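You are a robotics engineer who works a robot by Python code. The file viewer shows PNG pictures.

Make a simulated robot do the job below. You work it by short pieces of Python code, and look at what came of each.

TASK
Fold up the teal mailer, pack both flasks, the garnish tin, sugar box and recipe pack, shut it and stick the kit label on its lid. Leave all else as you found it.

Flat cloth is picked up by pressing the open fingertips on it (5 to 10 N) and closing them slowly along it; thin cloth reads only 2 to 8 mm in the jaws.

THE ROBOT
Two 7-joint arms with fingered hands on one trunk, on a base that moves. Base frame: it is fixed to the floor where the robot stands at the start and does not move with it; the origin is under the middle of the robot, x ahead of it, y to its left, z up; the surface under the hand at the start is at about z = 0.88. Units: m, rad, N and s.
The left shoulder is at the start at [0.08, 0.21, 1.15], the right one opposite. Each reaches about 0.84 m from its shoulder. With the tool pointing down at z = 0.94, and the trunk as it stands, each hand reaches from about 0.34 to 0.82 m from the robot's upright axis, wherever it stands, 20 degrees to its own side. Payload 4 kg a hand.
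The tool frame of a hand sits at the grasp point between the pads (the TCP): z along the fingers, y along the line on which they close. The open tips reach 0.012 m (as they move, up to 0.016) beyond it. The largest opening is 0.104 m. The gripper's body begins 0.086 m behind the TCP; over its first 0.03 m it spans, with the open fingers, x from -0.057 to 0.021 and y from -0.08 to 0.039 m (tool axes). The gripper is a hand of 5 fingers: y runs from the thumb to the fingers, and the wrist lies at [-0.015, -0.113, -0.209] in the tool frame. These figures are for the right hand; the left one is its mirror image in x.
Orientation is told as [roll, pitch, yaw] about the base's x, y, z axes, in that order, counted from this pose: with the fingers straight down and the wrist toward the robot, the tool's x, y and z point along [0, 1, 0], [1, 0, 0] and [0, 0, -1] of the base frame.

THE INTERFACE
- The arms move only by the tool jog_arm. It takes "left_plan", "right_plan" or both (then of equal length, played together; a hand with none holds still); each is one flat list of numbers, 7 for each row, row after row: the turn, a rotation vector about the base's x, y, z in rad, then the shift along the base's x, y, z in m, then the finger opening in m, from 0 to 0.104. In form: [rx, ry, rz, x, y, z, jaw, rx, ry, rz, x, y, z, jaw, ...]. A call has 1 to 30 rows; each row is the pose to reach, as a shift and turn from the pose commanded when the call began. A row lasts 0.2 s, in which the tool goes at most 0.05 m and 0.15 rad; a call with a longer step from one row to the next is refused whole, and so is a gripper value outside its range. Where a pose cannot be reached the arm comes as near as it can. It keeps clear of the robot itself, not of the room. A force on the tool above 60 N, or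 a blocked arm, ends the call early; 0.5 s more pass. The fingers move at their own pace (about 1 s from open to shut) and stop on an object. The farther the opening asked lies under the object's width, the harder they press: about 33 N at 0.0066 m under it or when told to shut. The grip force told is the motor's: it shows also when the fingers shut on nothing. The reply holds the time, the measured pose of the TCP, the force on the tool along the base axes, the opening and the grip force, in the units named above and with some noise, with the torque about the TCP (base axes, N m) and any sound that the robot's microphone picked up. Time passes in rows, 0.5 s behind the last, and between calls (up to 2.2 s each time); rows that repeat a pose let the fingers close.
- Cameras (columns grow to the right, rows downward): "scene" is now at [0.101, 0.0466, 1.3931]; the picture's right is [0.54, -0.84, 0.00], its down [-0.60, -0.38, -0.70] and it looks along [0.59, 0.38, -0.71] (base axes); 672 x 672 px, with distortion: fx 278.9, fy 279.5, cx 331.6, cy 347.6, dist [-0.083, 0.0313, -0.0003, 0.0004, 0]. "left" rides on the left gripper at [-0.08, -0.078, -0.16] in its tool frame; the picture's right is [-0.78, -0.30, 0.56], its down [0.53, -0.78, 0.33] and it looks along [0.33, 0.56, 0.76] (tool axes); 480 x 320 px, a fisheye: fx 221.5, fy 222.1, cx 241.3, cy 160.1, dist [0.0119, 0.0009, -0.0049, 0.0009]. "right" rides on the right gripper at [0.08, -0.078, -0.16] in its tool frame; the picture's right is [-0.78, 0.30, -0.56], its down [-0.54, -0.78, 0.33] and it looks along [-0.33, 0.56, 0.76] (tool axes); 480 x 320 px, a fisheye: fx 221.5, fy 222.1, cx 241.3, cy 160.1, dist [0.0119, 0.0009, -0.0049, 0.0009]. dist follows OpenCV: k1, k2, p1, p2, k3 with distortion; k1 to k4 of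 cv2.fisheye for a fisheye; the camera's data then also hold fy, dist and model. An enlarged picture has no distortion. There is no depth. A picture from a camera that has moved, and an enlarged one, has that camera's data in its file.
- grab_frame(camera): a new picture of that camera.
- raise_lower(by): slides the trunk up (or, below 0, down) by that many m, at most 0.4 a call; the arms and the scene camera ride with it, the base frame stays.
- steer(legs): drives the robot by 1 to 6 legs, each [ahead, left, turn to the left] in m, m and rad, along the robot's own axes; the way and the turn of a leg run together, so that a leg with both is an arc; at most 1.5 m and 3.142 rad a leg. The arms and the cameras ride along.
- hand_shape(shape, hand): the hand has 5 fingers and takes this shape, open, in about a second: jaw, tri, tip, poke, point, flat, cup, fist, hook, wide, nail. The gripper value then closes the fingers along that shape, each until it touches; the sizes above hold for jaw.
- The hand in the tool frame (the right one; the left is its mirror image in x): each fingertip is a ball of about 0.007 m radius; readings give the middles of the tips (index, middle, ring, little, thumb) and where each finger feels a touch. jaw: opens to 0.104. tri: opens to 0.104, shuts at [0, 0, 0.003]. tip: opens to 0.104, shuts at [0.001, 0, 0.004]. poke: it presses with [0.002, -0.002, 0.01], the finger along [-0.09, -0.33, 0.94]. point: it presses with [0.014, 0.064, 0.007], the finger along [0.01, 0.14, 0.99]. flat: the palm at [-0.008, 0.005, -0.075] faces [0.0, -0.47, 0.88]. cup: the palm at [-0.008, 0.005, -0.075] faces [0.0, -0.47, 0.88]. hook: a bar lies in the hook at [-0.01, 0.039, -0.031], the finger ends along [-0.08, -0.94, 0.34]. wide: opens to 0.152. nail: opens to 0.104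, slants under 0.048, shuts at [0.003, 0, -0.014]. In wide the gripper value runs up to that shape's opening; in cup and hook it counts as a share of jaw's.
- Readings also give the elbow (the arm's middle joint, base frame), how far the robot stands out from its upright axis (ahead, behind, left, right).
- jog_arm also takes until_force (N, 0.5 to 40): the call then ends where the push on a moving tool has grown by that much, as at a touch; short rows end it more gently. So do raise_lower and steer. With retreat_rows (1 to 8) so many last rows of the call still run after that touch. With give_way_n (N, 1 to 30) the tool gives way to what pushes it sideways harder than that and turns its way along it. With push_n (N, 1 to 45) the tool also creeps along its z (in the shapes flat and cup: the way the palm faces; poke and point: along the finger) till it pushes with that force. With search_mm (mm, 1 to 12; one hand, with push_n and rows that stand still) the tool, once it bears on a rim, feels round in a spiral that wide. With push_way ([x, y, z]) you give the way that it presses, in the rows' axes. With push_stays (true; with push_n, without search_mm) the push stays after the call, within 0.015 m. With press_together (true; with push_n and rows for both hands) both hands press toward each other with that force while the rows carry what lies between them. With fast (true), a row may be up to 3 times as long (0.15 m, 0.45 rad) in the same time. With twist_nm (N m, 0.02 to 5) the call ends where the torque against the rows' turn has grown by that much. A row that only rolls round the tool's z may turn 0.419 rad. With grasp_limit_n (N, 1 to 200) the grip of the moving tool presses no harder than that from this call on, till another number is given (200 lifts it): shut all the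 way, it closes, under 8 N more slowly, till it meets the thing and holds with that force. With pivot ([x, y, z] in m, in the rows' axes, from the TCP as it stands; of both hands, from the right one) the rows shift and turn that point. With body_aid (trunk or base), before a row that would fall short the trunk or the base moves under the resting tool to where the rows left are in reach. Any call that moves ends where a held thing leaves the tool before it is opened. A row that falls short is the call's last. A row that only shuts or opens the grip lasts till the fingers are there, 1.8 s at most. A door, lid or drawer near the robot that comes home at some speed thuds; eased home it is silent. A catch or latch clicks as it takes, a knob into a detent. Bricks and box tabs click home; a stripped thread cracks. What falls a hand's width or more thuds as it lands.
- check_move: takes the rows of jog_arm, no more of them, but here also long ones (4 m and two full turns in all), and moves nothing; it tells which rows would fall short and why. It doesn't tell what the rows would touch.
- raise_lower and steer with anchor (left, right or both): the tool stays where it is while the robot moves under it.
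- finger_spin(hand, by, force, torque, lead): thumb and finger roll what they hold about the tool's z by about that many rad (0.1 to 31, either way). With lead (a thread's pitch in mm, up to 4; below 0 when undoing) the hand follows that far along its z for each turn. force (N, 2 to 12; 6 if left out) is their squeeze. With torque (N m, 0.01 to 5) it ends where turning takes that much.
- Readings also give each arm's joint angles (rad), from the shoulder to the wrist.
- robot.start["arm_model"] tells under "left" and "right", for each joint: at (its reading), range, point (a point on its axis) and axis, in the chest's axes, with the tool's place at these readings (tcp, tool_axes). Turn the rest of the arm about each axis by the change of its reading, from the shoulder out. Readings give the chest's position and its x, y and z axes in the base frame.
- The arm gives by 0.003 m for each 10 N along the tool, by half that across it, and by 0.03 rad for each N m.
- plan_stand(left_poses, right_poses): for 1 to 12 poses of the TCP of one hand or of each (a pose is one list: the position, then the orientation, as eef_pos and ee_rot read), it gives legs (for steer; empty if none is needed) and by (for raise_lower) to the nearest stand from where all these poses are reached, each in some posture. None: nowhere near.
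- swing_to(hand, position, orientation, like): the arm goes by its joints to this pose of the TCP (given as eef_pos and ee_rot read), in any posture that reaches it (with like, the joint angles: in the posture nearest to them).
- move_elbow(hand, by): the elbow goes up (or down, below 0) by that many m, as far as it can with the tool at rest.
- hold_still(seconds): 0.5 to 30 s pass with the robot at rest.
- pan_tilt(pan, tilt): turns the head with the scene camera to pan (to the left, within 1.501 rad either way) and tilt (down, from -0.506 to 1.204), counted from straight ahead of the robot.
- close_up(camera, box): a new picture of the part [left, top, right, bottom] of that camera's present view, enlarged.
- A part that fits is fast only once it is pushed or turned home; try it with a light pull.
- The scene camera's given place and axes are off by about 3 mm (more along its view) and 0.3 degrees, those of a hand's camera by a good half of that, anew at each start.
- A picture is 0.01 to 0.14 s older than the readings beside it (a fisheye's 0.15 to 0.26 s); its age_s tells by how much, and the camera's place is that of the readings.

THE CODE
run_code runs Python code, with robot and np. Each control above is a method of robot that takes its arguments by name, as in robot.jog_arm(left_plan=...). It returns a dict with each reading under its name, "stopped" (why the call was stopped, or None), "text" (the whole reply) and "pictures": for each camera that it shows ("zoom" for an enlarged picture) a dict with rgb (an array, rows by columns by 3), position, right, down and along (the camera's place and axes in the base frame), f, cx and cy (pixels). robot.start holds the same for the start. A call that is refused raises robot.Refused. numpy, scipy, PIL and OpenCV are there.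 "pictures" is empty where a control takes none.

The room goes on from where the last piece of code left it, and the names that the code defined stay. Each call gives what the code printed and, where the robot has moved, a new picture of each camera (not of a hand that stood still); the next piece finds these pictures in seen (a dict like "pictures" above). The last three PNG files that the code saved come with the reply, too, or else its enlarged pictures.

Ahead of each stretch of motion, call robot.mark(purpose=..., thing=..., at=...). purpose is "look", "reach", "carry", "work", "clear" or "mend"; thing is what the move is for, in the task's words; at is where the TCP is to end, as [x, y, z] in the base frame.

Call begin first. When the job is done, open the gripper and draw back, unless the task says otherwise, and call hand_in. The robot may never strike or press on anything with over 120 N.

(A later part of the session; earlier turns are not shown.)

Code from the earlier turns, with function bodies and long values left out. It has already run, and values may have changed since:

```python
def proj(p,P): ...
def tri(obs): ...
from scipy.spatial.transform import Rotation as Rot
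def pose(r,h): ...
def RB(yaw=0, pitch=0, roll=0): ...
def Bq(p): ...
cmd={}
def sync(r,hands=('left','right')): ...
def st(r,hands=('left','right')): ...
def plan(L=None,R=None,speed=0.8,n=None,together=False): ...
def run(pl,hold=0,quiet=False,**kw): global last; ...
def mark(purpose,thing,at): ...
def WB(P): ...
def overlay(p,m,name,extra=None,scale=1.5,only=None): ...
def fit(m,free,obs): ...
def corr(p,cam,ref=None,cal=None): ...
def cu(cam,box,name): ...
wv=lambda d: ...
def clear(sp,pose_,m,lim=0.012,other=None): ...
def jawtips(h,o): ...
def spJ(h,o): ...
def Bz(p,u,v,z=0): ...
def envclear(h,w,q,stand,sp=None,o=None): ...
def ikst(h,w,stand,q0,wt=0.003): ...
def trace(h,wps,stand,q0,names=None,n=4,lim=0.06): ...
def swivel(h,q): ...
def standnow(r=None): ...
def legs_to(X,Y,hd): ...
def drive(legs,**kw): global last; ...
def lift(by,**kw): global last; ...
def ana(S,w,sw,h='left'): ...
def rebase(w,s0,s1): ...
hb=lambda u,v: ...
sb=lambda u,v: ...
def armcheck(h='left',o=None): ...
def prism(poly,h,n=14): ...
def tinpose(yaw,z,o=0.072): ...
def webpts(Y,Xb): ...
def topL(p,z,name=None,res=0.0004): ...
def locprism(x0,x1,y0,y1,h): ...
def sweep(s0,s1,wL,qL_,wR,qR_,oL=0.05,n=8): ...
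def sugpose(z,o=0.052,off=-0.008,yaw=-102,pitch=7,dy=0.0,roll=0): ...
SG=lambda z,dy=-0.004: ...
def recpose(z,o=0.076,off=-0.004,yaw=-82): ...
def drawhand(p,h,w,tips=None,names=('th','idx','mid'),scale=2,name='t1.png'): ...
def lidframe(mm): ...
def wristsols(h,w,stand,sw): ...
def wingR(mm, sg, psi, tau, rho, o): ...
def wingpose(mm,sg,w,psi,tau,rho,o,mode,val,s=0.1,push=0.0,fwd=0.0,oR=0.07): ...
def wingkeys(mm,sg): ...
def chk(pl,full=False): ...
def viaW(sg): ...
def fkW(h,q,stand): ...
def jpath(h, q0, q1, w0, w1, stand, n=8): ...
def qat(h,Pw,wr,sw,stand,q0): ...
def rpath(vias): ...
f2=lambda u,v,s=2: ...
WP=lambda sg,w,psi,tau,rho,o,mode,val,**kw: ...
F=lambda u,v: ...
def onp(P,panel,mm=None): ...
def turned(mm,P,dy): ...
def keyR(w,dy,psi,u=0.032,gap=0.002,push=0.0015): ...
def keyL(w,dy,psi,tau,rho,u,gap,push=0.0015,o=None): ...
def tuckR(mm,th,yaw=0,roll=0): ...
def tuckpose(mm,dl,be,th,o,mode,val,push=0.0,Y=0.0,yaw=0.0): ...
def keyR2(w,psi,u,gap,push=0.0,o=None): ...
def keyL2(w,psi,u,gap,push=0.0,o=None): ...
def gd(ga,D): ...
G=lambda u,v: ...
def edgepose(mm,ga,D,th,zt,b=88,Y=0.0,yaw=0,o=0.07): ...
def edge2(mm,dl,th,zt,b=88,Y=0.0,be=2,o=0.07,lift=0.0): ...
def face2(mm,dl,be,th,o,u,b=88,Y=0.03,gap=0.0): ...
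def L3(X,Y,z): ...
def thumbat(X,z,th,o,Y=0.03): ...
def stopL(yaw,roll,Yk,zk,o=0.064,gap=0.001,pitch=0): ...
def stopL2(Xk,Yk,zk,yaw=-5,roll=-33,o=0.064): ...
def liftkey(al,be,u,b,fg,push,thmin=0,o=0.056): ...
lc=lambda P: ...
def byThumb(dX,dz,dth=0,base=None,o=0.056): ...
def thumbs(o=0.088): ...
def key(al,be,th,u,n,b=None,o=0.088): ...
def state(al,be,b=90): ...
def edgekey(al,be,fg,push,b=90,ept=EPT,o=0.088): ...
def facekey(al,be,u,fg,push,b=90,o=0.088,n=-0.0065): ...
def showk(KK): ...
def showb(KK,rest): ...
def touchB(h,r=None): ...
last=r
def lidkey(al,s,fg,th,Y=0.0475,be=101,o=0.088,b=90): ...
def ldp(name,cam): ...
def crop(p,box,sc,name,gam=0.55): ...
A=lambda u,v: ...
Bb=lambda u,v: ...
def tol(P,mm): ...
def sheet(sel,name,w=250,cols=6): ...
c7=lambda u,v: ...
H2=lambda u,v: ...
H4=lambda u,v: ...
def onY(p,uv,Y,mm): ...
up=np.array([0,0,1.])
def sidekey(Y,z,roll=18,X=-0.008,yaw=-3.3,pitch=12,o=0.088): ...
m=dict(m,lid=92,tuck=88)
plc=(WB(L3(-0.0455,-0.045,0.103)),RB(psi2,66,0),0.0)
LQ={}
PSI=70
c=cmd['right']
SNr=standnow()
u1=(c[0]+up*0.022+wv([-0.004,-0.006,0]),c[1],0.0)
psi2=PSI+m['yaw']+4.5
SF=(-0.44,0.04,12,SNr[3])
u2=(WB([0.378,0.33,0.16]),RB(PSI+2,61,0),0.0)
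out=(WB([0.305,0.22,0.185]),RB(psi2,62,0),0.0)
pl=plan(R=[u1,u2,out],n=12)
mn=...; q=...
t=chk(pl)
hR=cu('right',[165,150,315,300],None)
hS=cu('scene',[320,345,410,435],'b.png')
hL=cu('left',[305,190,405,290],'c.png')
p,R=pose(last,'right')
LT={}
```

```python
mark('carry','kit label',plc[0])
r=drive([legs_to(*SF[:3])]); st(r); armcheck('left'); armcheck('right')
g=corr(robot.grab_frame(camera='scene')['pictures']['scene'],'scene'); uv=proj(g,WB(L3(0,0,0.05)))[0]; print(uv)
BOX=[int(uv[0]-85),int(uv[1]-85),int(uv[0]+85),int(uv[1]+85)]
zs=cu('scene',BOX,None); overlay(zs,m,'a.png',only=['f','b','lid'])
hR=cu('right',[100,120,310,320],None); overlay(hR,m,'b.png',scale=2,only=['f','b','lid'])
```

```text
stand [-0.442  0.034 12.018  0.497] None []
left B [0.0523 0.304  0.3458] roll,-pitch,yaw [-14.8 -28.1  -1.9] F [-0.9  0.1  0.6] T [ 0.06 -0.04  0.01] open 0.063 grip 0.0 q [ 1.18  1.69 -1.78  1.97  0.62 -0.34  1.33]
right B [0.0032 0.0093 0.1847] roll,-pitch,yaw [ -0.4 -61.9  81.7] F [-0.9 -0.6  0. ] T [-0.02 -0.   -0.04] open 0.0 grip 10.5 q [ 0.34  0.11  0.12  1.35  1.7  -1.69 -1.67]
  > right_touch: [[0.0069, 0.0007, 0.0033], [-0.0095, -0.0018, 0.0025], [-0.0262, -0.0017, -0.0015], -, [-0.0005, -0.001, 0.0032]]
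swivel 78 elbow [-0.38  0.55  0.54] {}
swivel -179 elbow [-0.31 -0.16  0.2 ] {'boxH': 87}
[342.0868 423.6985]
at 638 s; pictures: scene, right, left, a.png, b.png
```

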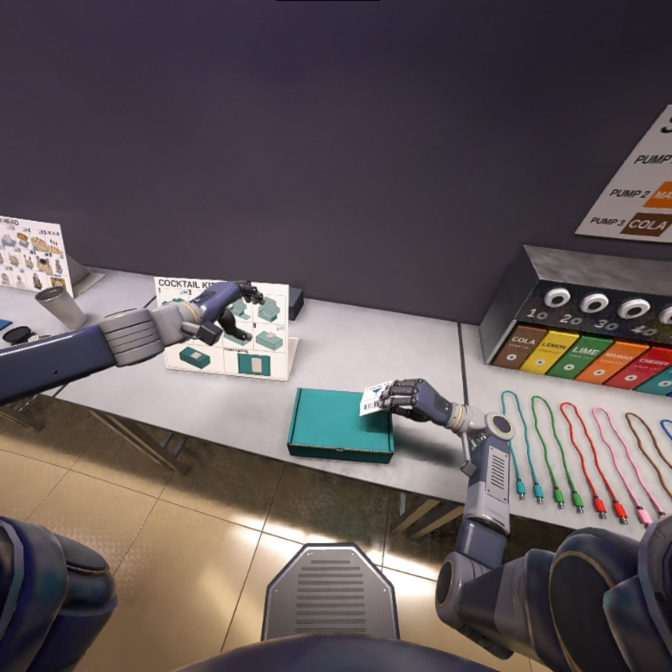

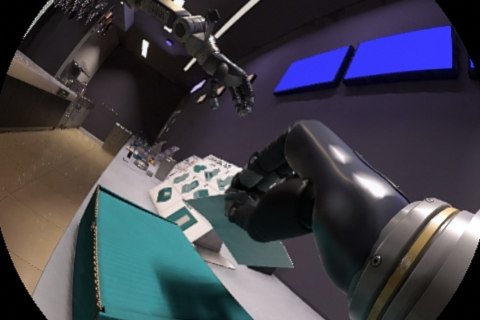

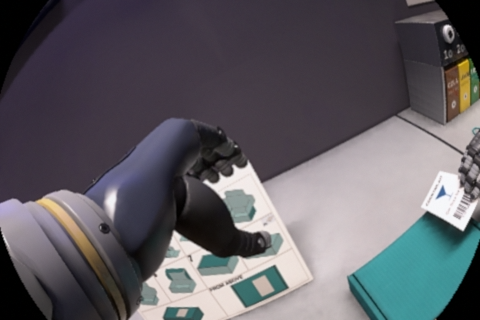

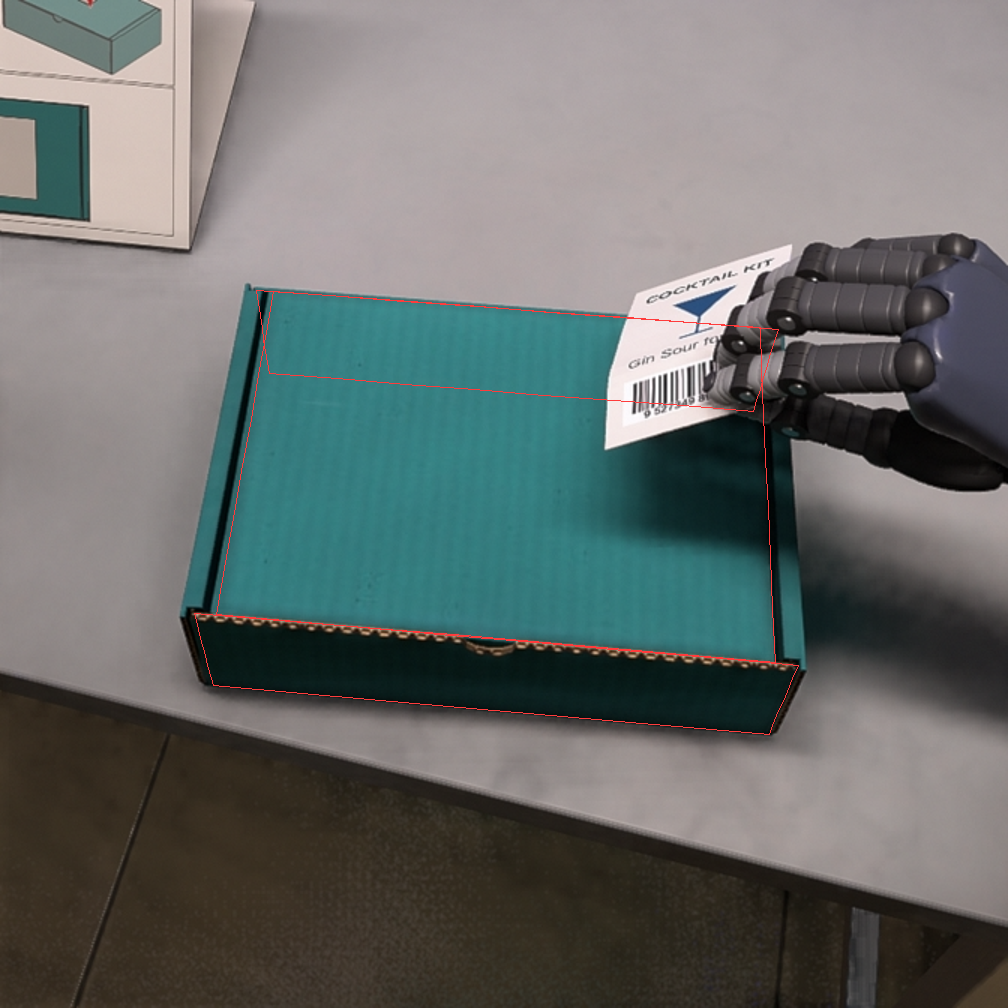

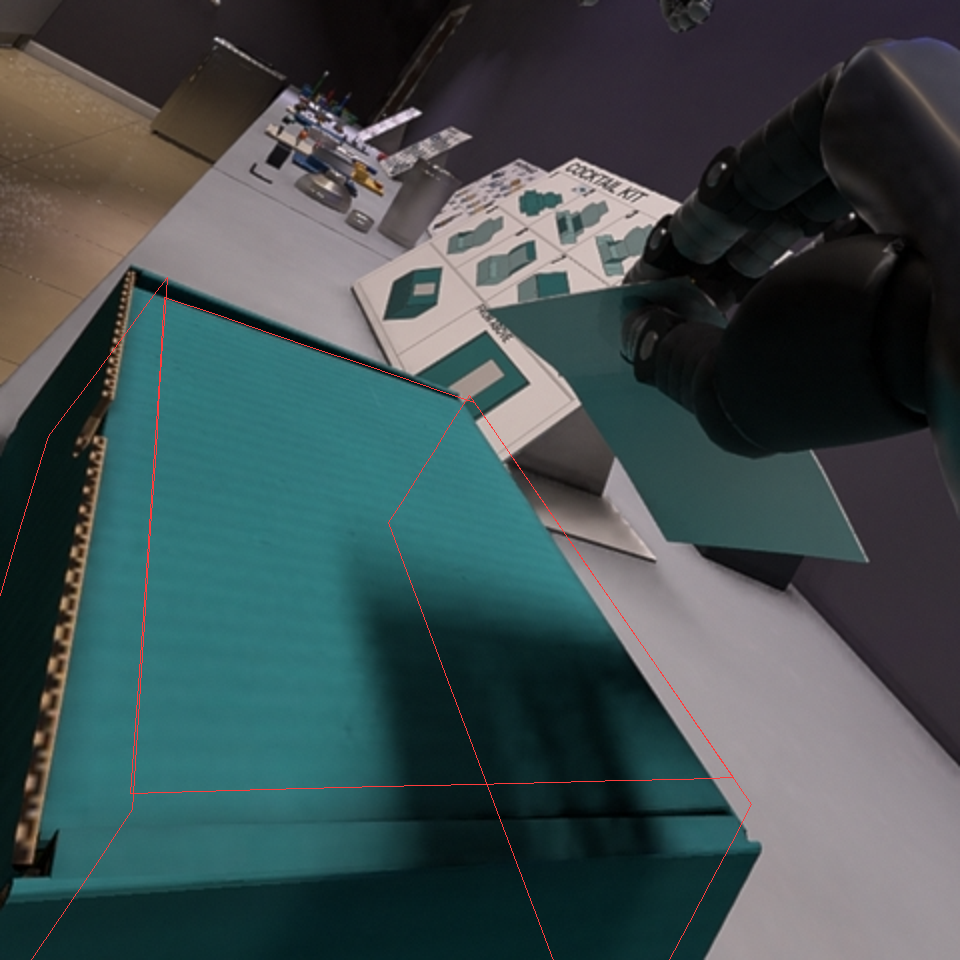

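```python
r=robot.hold_still(seconds=0.5); last=r; sync(r); st(r,('right',))
zs=cu('scene',BOX,None); overlay(zs,m,'a.png',only=['f','b','lid'])
hR=cu('right',[100,120,310,320],None); overlay(hR,m,'b.png',scale=2,only=['f','b','lid'])
hS=cu('scene',[345,365,415,435],'c.png')
```

```text
right B [0.0052 0.0105 0.1844] roll,-pitch,yaw [ -0.2 -61.9  81.6] F [ 0.4 -0.8 -0.3] T [-0.04 -0.    0.01] open 0.0 grip 10.2 q [ 0.34  0.1   0.12  1.36  1.7  -1.7  -1.67]
  > left_mean force: [-0.25, -0.26, 0.03]
  > right_mean force: [0.05, 0.26, 0.04]
  > right_touch: [[0.0059, 0.0005, 0.0036], [-0.0101, -0.0025, 0.0034], [-0.0257, -0.0023, -0.0009], -, [-0.0006, -0.0006, 0.0034]]
at 638 s; pictures: scene, left, a.png, b.png, c.png
```

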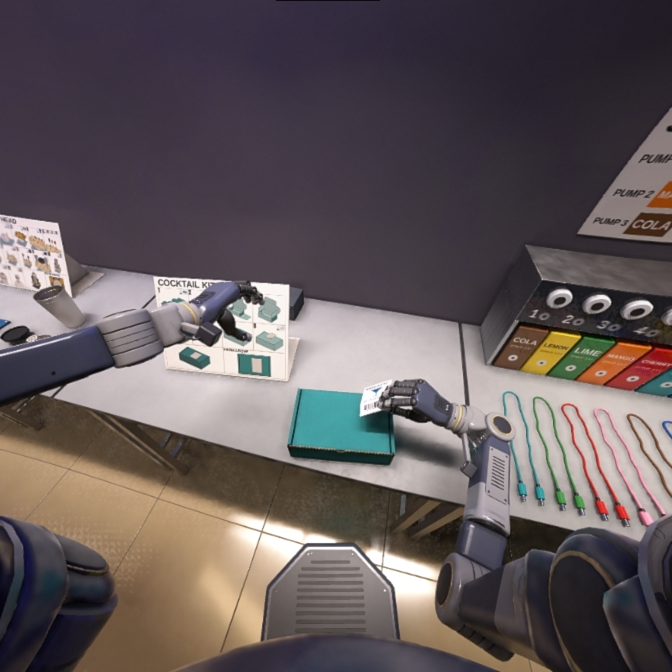

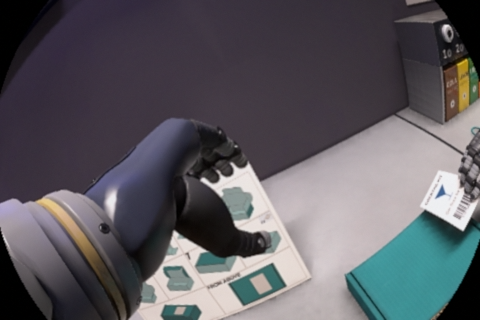

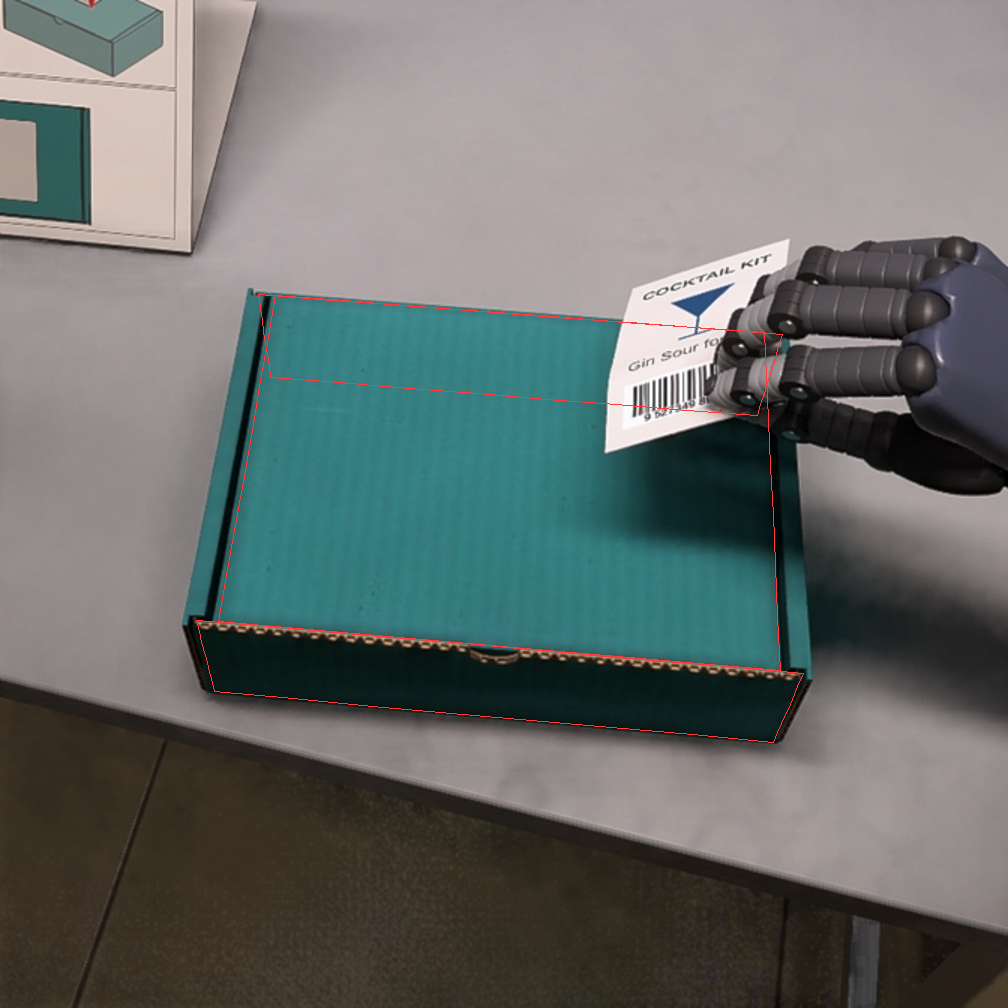

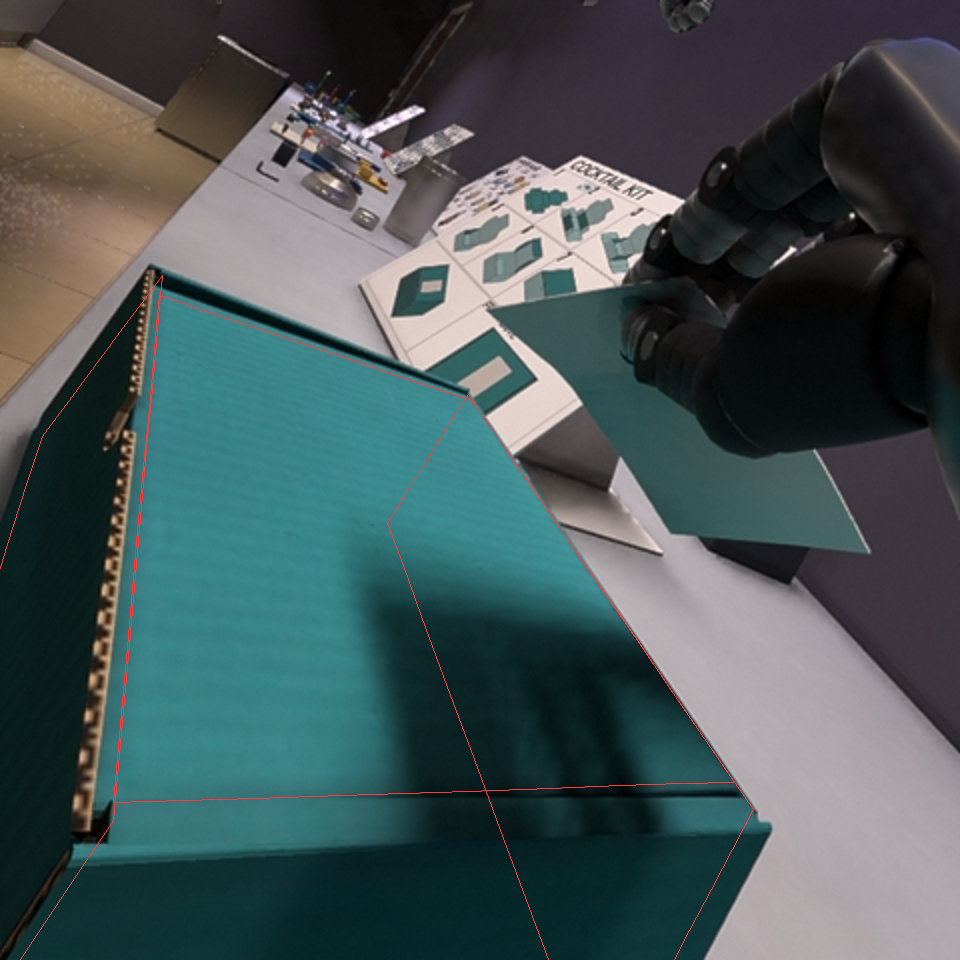

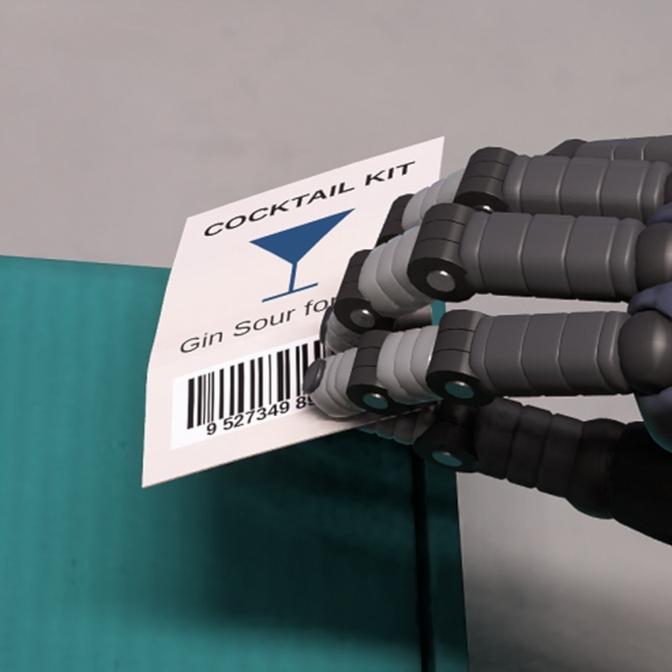

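```python
obs=[(zs,'f',2,F(197,622)),(zs,'f',1,F(802,675)),(zs,'f',3,F(213,691)),(zs,'f',0,F(774,742)),(zs,'b',1,F(258,294)),(hR,'f',2,G(152,270)),(hR,'f',1,G(82,830)),(hR,'b',1,G(470,393)),(hR,'b',2,G(755,812))]
m=fit(m,['x','y','yaw'],obs); m=dict(m,lid=92.3)
p,R=pose(last,'right'); LT={}
for k,v in {'nearL':[(hS,142,488),(hR,*H2(489,308))],'kinkL':[(hS,147,372),(hR,*H2(565,378))],'farL':[(hS,188,218),(hR,*H2(671,532))],'farR':[(hS,444,137),(hR,*H2(870,553))]}.items():
    X,e=tri(v); LT[k]=R.T@(X-p); print(k,tol(Bq(X),m),e,'tool',LT[k].round(4),'dist',np.linalg.norm(LT[k]-[0,-0.001,0.003]).round(4))
ct=np.array([0,-0.001,0.003])
def lidz(X): return 0.0822-(0.081-X)*0.048
def holdkey(X,Y,z,psi=73,pitch=63,roll=0):
    R=RB(m['yaw']+psi,pitch,0)@np.eye(3); hd=wv([np.cos(np.radians(m['yaw']+psi)),np.sin(np.radians(m['yaw']+psi)),0])
    R=Rot.from_rotvec(np.radians(roll)*hd).as_matrix()@R
    return (WB(L3(X,Y,z))-R@ct,R,0.0)
for roll in (0,-12,12):
    w=holdkey(-0.046,-0.0365,0.15,roll=roll,pitch=66); print(roll,{k:tol(Bq(w[0]+w[1]@v),m) for k,v in LT.items()})
SFr=standnow()
for z,pi_,ro in ((0.10,62,0),(0.097,64,0),(0.10,62,-10)):
    w=holdkey(-0.046,-0.0365,z,pitch=pi_,roll=ro); ok,q=ikst('right',w,SFr,np.array(last['right_joint angles'])); cc,pts=envclear('right',w,q,SFr)
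    print(z,pi_,ro,ok,q.round(2),pts[5].round(3),clear(spJ('right',0.0),w[:2],m,lim=0.04))
```

```text
{'x': 0.003, 'y': 0.0969, 'yaw': 6.6815} res [-0.1  1.   2.1  3.8  1.6  2.5  0.5  4.6  2.   1.9  3.5  2.6  4.7 -3.1 -1.3  0.9 -2.3  1.5]
nearL [-0.0248 -0.0373  0.1569] [0.0011 0.0011] tool [ 0.0293 -0.0042  0.0505] dist 0.0559
kinkL [ 0.0123 -0.0384  0.1476] [0.001 0.001] tool [-0.0068 -0.0083  0.0626] dist 0.0604
farL [ 0.0801 -0.0507  0.1164] [0.0008 0.0008] tool [-0.0753 -0.0331  0.0827] dist 0.1142
farR [ 0.0869 -0.1159  0.155 ] [0.001 0.001] tool [-0.0992 -0.0279  0.0106] dist 0.1031
0 {'nearL': array([-0.0617,  0.0123,  0.1278]), 'kinkL': array([-0.0244,  0.0107,  0.1191]), 'farL': array([ 0.0435, -0.0014,  0.0883]), 'farR': array([ 0.0477, -0.0693,  0.1223])}
-12 {'nearL': array([-0.0567,  0.0108,  0.1222]), 'kinkL': array([-0.0184,  0.0089,  0.1212]), 'farL': array([ 0.0542, -0.0047,  0.1053]), 'farR': array([ 0.0511, -0.0704,  0.1435])}
12 {'nearL': array([-0.0655,  0.0135,  0.1344]), 'kinkL': array([-0.0307,  0.0127,  0.1184]), 'farL': array([0.0297, 0.0028, 0.074 ]), 'farR': array([ 0.0401, -0.067 ,  0.1023])}
0.1 62 0 True [ 0.28 -0.04  0.05  1.21  1.74 -1.58 -1.97] [-0.067 -0.184  0.1  ] f:thenar 15 eFR:thenar 19 sR:thenar 15 iR:thenar 14 lid:thT 8 tuck:thenar 19 wR:thenar 20
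0.097 64 0 True [ 0.28 -0.03  0.05  1.16  1.77 -1.6  -2.01] [-0.067 -0.184  0.089] f:thenar 10 eFR:thenar 13 sR:thenar 10 iR:thenar 8 lid:thT 4 tuck:thenar 14 wR:thenar 15 TABLE:wrist 37
0.1 62 -10 True [ 0.28 -0.04  0.05  1.22  1.73 -1.6  -2.14] [-0.067 -0.184  0.103] f:thenar 14 eFR:thenar 19 sR:thenar 15 iR:thenar 14 lid:thT 8 tuck:thenar 19 wR:thenar 20
at 638 s; pictures: none, as the robot has not moved
```

```python
RO,PI=-8,64
w=holdkey(0,0,0.15,roll=RO,pitch=PI); dF=tol(Bq(w[0]+w[1]@LT['farL']),m)-[0,0,0.15]; print(dF)
FLt=np.array([0.057,0.018,lidz(0.057)]); P1=FLt-dF; print('first contact',P1)
Pfin=np.array([-0.0435,-0.0335,0.099]); print(np.linalg.norm(Pfin-FLt),np.linalg.norm(dF))
wR=[holdkey(P1[0]+0.004,P1[1]-0.008,P1[2]+0.025,roll=RO*0.7,pitch=PI),holdkey(*(P1+[0,0,0.005]),roll=RO,pitch=PI),holdkey(*(P1*0.45+Pfin*0.55+[0,0,0.002]),roll=RO,pitch=PI),holdkey(*Pfin,roll=RO,pitch=PI-1)]
def lkey(X,Y,h,yaw=-25,pitch=0,roll=0,o=0.008):
    R=RB(m['yaw']+yaw,pitch,roll); t=jawtips('left',o); ref=(t[0]+t[1])/2
    return (WB(L3(X,Y,lidz(X)+0.008+h))-R@ref,R,o)
for yaw in (-10,-25,-45):
    wl=lkey(0.04,0.008,0,yaw); ok,q=ikst('left',wl,SFr,np.array(last['left_joint angles']))
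    print(yaw,ok,q.round(2),clear(spJ('left',0.008),wl[:2],m,other=(spJ('right',0.0),wR[-1][:2])))
wait=lkey(0.04,0.055,0.075,-20,6,-6,0.016)
pl=plan(L=[wait],R=wR,n=16)
qa,qb=np.array(last['left_joint angles']),np.array(last['right_joint angles'])
for a,b in zip(pl['left'],pl['right']):
    oka,qa=ikst('left',a,SFr,qa); okb,qb=ikst('right',b,SFr,qb); ca=envclear('left',a,qa,SFr)[0]
    print(oka,okb,tol(Bq(b[0]+b[1]@ct),m),'farL',tol(Bq(b[0]+b[1]@LT['farL']),m),{k:int(v*1000) for k,v in ca.items() if v<0.06},clear(spJ('right',b[2]),b[:2],m,other=(spJ('left',a[2]),a[:2])))
print(chk(pl))
```

```text
[ 0.0967  0.0306 -0.0526]
first contact [-0.0397 -0.0126  0.1336]
0.11434497935633205 0.11425414653306898
-10 True [ 0.24  1.25 -1.99  1.56  0.52 -1.02  1.52] lid:midT -2
-25 True [ 0.31  1.31 -2.04  1.56  0.59 -0.78  1.28] lid:midT -2
-45 True [ 0.28  1.49 -2.23  1.5   0.86 -0.37  0.94] lid:midT -2
True True [-0.0093 -0.0792  0.182 ] farL [ 0.0784 -0.046   0.1168] {} 
True True [-0.0126 -0.0717  0.1815] farL [ 0.0758 -0.0387  0.1171] {} 
True True [-0.0169 -0.0619  0.18  ] farL [ 0.0724 -0.0291  0.1168] {} 
True True [-0.0214 -0.0518  0.1775] farL [ 0.0689 -0.0192  0.1156] {} 
True True [-0.0255 -0.0427  0.1741] farL [ 0.0659 -0.0105  0.1135] {} 
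True True [-0.0291 -0.0348  0.17  ] farL [ 0.0633 -0.0028  0.1107] {} 
True True [-0.0322 -0.0279  0.1653] farL [0.061  0.0038 0.1074] {} 
True True [-0.0349 -0.0222  0.1603] farL [0.0593 0.0092 0.1037] {} 
True True [-0.0374 -0.0171  0.1535] farL [0.0578 0.014  0.0985] {} 
True True [-0.0394 -0.0132  0.1432] farL [0.0568 0.0176 0.0898] {} 
True True [-0.0399 -0.0136  0.1337] farL [0.0568 0.017  0.0811] {} 
True True [-0.0408 -0.0188  0.1247] farL [0.0558 0.0118 0.0721] {} 
True True [-0.0419 -0.0246  0.1157] farL [0.0548 0.006  0.063 ] {} 
True True [-0.0426 -0.0287  0.1079] farL [0.0539 0.0014 0.0548] {} 
True True [-0.0432 -0.0317  0.1023] farL [ 0.0533 -0.002   0.0489] {} lid:thT 10
True True [-0.0435 -0.0335  0.099 ] farL [ 0.053  -0.004   0.0454] {} lid:thT 6
every row is in reach
at 638 s; pictures: scene
```

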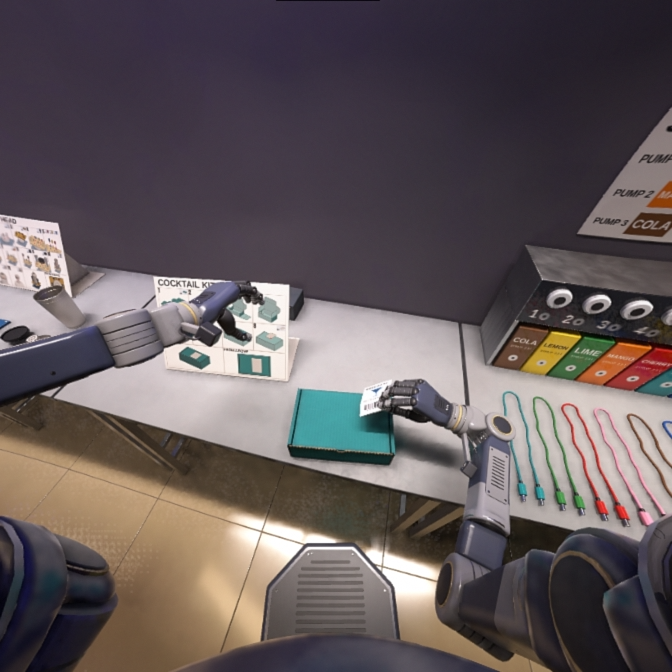

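```python
hv=holdkey(*(P1+[0,0,0.010]),roll=RO,pitch=PI)
mark('carry','kit label',wR[-1][0])
r=run(plan(L=[wait],R=[wR[0],hv],n=11))
hS=cu('scene',[320,380,400,460],None); hR=cu('right',[150,160,310,320],None); hL=cu('left',[230,150,400,320],None)
TGT=np.array([L3(X,Y,lidz(X)) for X,Y in [(0.057,0.018),(0.057,-0.058),(-0.057,-0.058),(-0.057,0.018)]])
overlay(hS,m,'a.png',extra=TGT,only=['lid']); overlay(hR,m,'b.png',extra=TGT,scale=2,only=['lid']); overlay(hL,m,'c.png',extra=TGT,scale=2,only=['lid'])
```

```text
left B [0.0224 0.1581 0.1657] roll,-pitch,yaw [ -6.   -6.1 -13.1] F [ 0.4  0.7 -0.2] T [ 0.01 -0.03 -0.01] open 0.0178 grip 0.0 q [ 0.59  1.42 -1.99  1.83  0.55 -0.76  1.35]
right B [-0.034   0.0768  0.1441] roll,-pitch,yaw [-17.4 -62.9  95.2] F [ 0.2 -0.1 -0.1] T [-0.01 -0.03 -0.01] open 0.0 grip 10.4 q [ 0.22 -0.06  0.02  1.36  1.79 -1.51 -2.  ]
  > right_touch: [[0.0063, -0.0006, 0.0031], [-0.0092, -0.0025, 0.0034], [-0.0255, -0.0019, -0.0007], -, [-0.0004, -0.0008, 0.0015]]
  > left joints allow a turn about the tool's z of: [6.283, -2.269]
  > right joints allow a turn about the tool's z of: [1.396, -1.571]
at 642 s; pictures: scene, right, left, a.png, b.png, c.png
```

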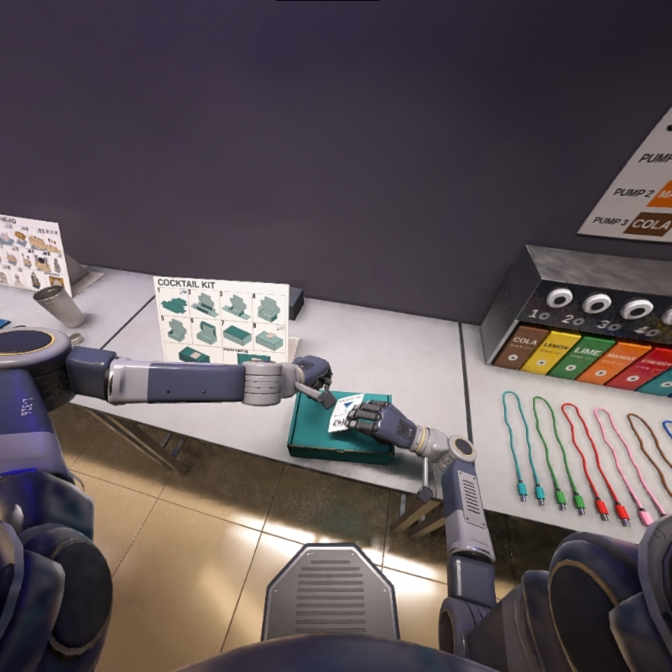

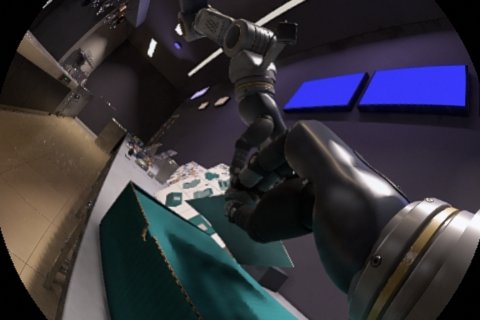

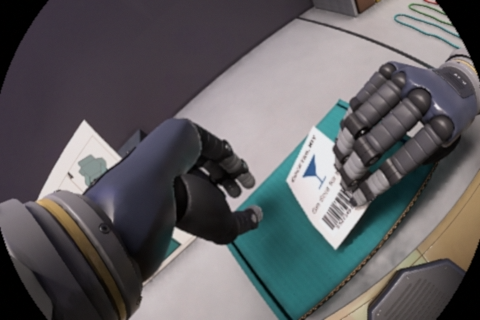

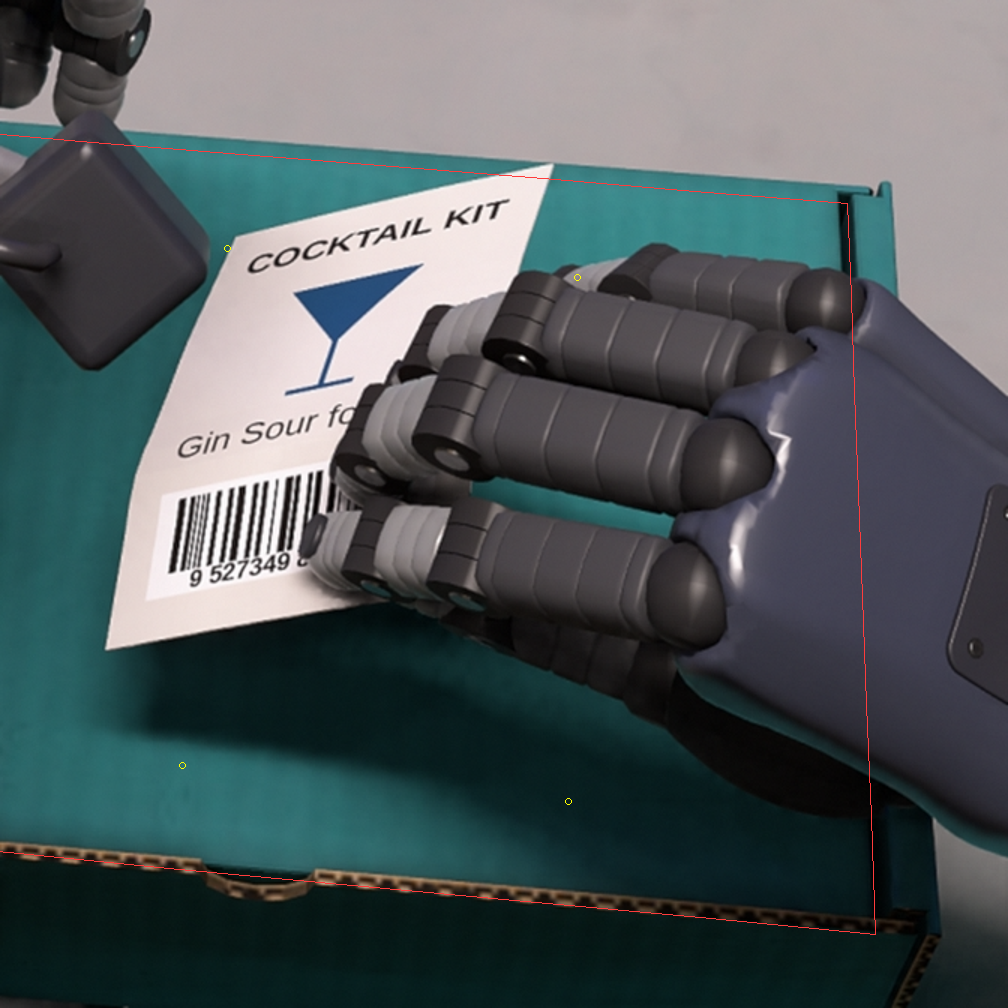

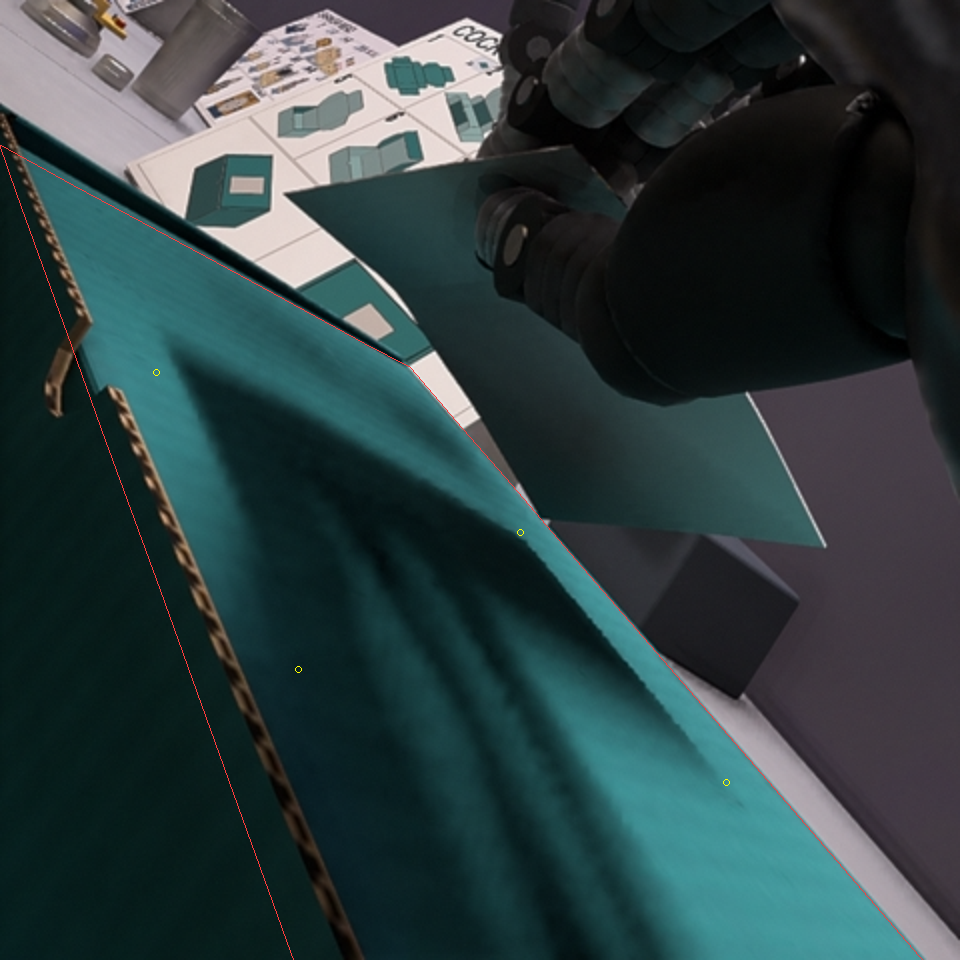

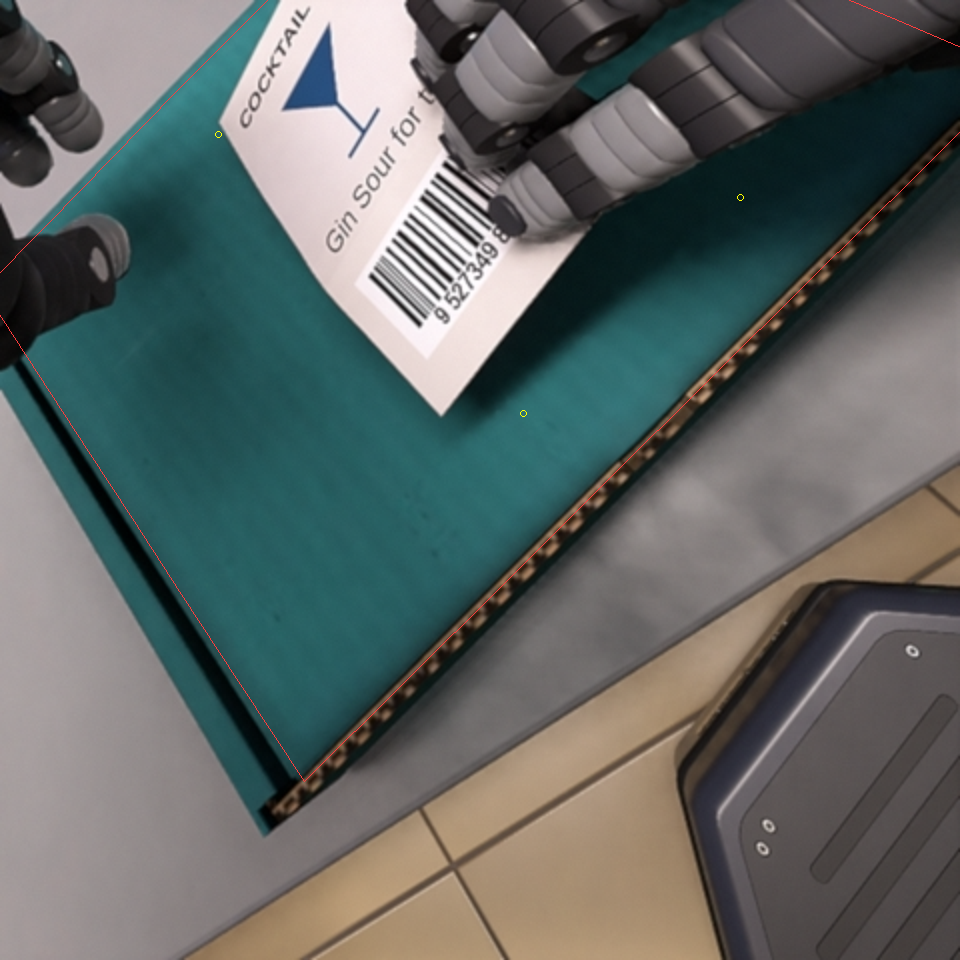

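```python
arc=[holdkey(*(P1+[0.001,0,0.003]),roll=RO,pitch=PI),holdkey(*(P1*0.45+Pfin*0.55+[0.001,0,0.003]),roll=RO,pitch=PI),holdkey(*(Pfin+[0.001,0,0.001]),roll=RO,pitch=PI-1)]
r=run(plan(R=arc,n=9),until_force=4)
hS=cu('scene',[320,380,400,460],None); hR=cu('right',[150,160,310,320],None); hL=cu('left',[270,110,420,260],None)
overlay(hS,m,'a.png',extra=TGT,only=['lid']); overlay(hR,m,'b.png',extra=TGT,scale=2,only=['lid']); overlay(hL,m,'c.png',extra=TGT,scale=2,only=['lid'])
```

```text
right B [-0.0347  0.0582  0.1022] roll,-pitch,yaw [-17.5 -61.8  95.3] F [-1.1 -0.1  0.5] T [ 0.02 -0.01 -0.03] open 0.0 grip 9.8 q [ 0.26 -0.03  0.06  1.2   1.75 -1.59 -2.12]
  > right_touch: [[0.0061, -0.0012, 0.0034], [-0.0097, -0.0028, 0.003], [-0.0258, -0.0028, -0.001], -, [-0.0005, -0.0008, 0.0031]]
  > right joints allow a turn about the tool's z of: [1.571, -1.396]
at 645 s; pictures: scene, right, a.png, b.png, c.png
```

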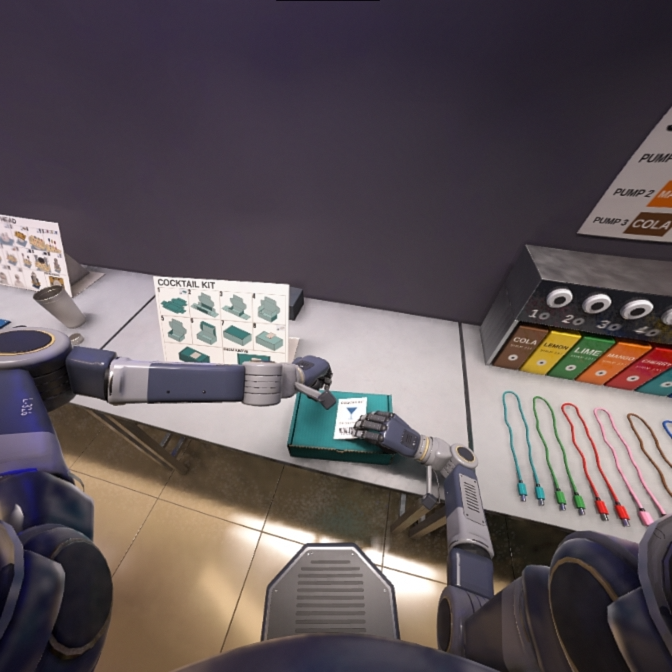

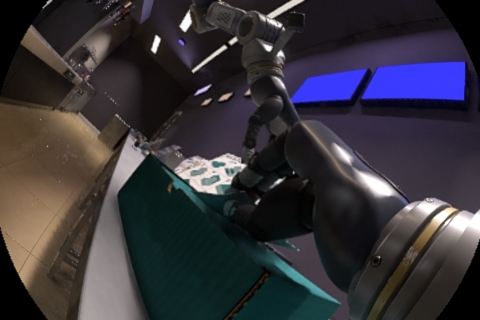

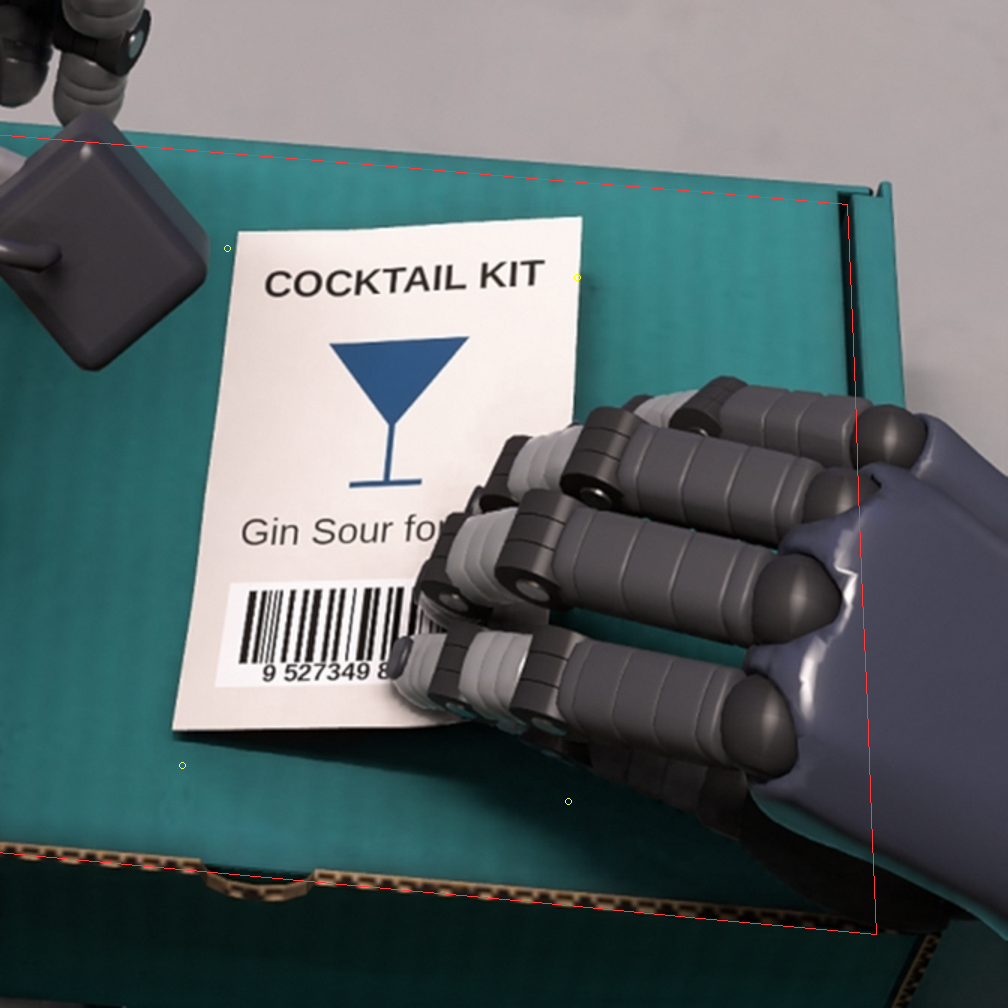

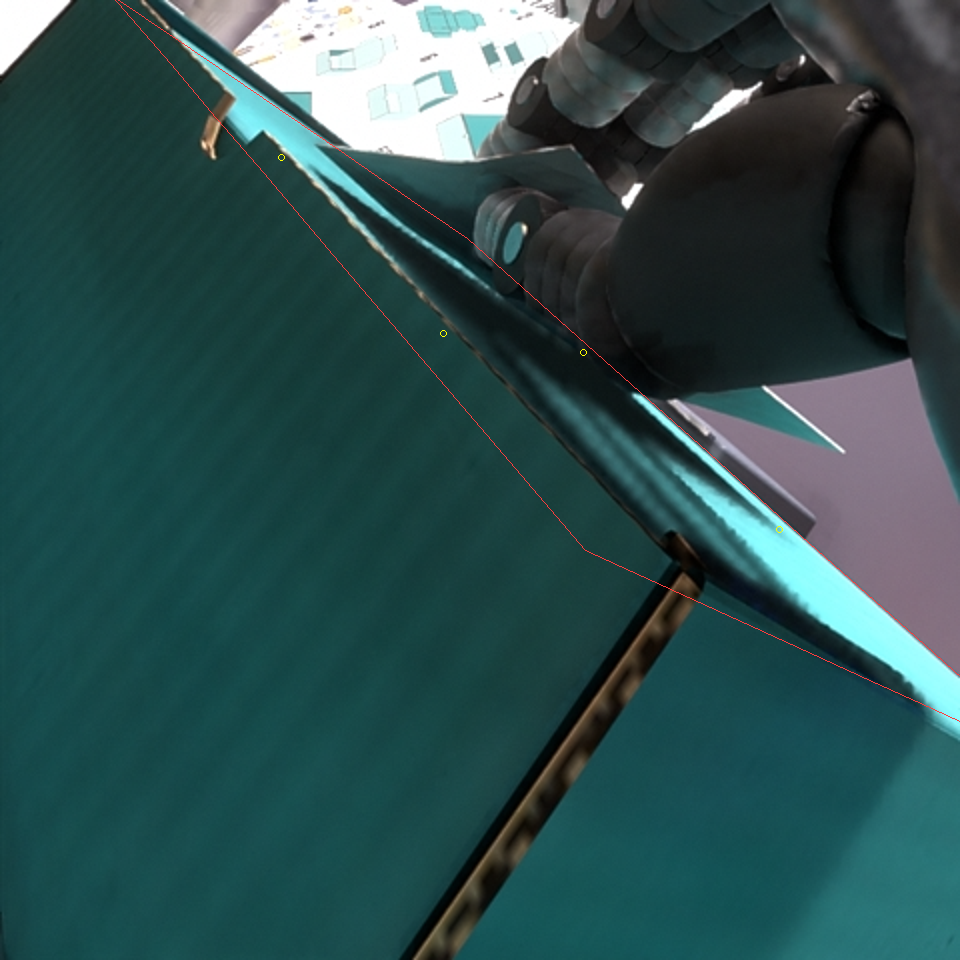

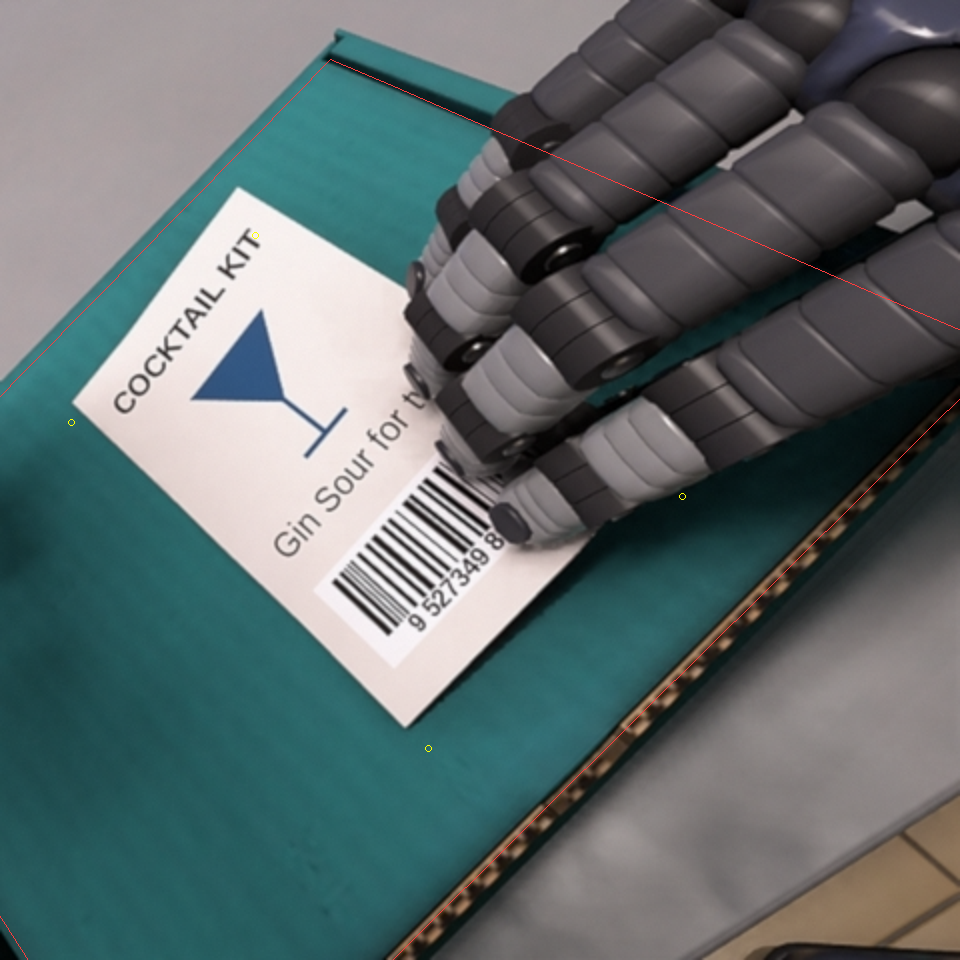

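```python
YW=-12
pl=plan(L=[lkey(0.046,0.018,0.03,YW,o=0.016),lkey(0.046,0.006,0.008,YW,o=0.016)],n=7)
print([clear(spJ('left',w[2]),w[:2],m,other=(spJ('right',0.0),cmd['right'])) for w in pl['left']]); t=chk(pl); print(t)
mark('work','kit label: press it on',lkey(0.046,0.006,0,YW)[0])
if 'every row' in t:
    r=run(pl,quiet=True)
    r=run({'left':[lkey(0.046,0.006,h,YW,o=0.016) for h in (0.005,0.002,0.0,-0.002,-0.004,-0.005)]},until_force=8)
    print({k:tol(v,m) for k,v in touchB('left').items()},last['left_fingertips'])
hS=cu('scene',[320,380,400,460],'a.png'); hR=cu('right',[150,160,310,320],None); crop(hR,(0,0,480,480),2,'b.png',0.6); hL=cu('left',[200,130,380,310],'c.png')
```

```text
['', '', '', '', '', '', 'lid:midT 6']
every row is in reach
left B [0.0363 0.1057 0.0934] roll,-pitch,yaw [-0.2 -0.1 -5.4] F [0.2 0.2 1.8] T [ 0.02  0.02 -0.01] open 0.0154 grip 0.1 q [ 0.24  1.27 -1.99  1.55  0.53 -0.99  1.49]
  > left_touch: [[-0.0093, 0.0153, 0.012], -, -, -, [-0.0038, -0.0184, 0.012]]
  > right_touch: [[0.0055, -0.0016, 0.0029], [-0.0105, -0.0018, 0.003], [-0.0258, -0.002, -0.0013], -, [0.0002, -0.0011, 0.0029]]
  > left joints allow a turn about the tool's z of: [0.698, -2.443]
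  > stopped in row 6 (left hand): the force on the tool changed by as much as was asked; the commanded pose now lies on the row's line, as far along as the tool got
STOPPED stopped in row 6 (left hand): the force on the tool changed by as much as was asked; the commanded pose now lies on the row's line, as far along as the tool got
{'idx': array([ 0.0471, -0.0075,  0.0815]), 'th': array([0.0153, 0.0049, 0.0814])} [[-0.0055, 0.0151, 0.0044], [0.0107, 0.0159, 0.0037], [0.0271, 0.017, 0.0007], [0.0436, 0.0182, -0.0123], [-0.0008, -0.0158, 0.0024]]
at 648 s; pictures: scene, left, a.png, b.png, c.png
```

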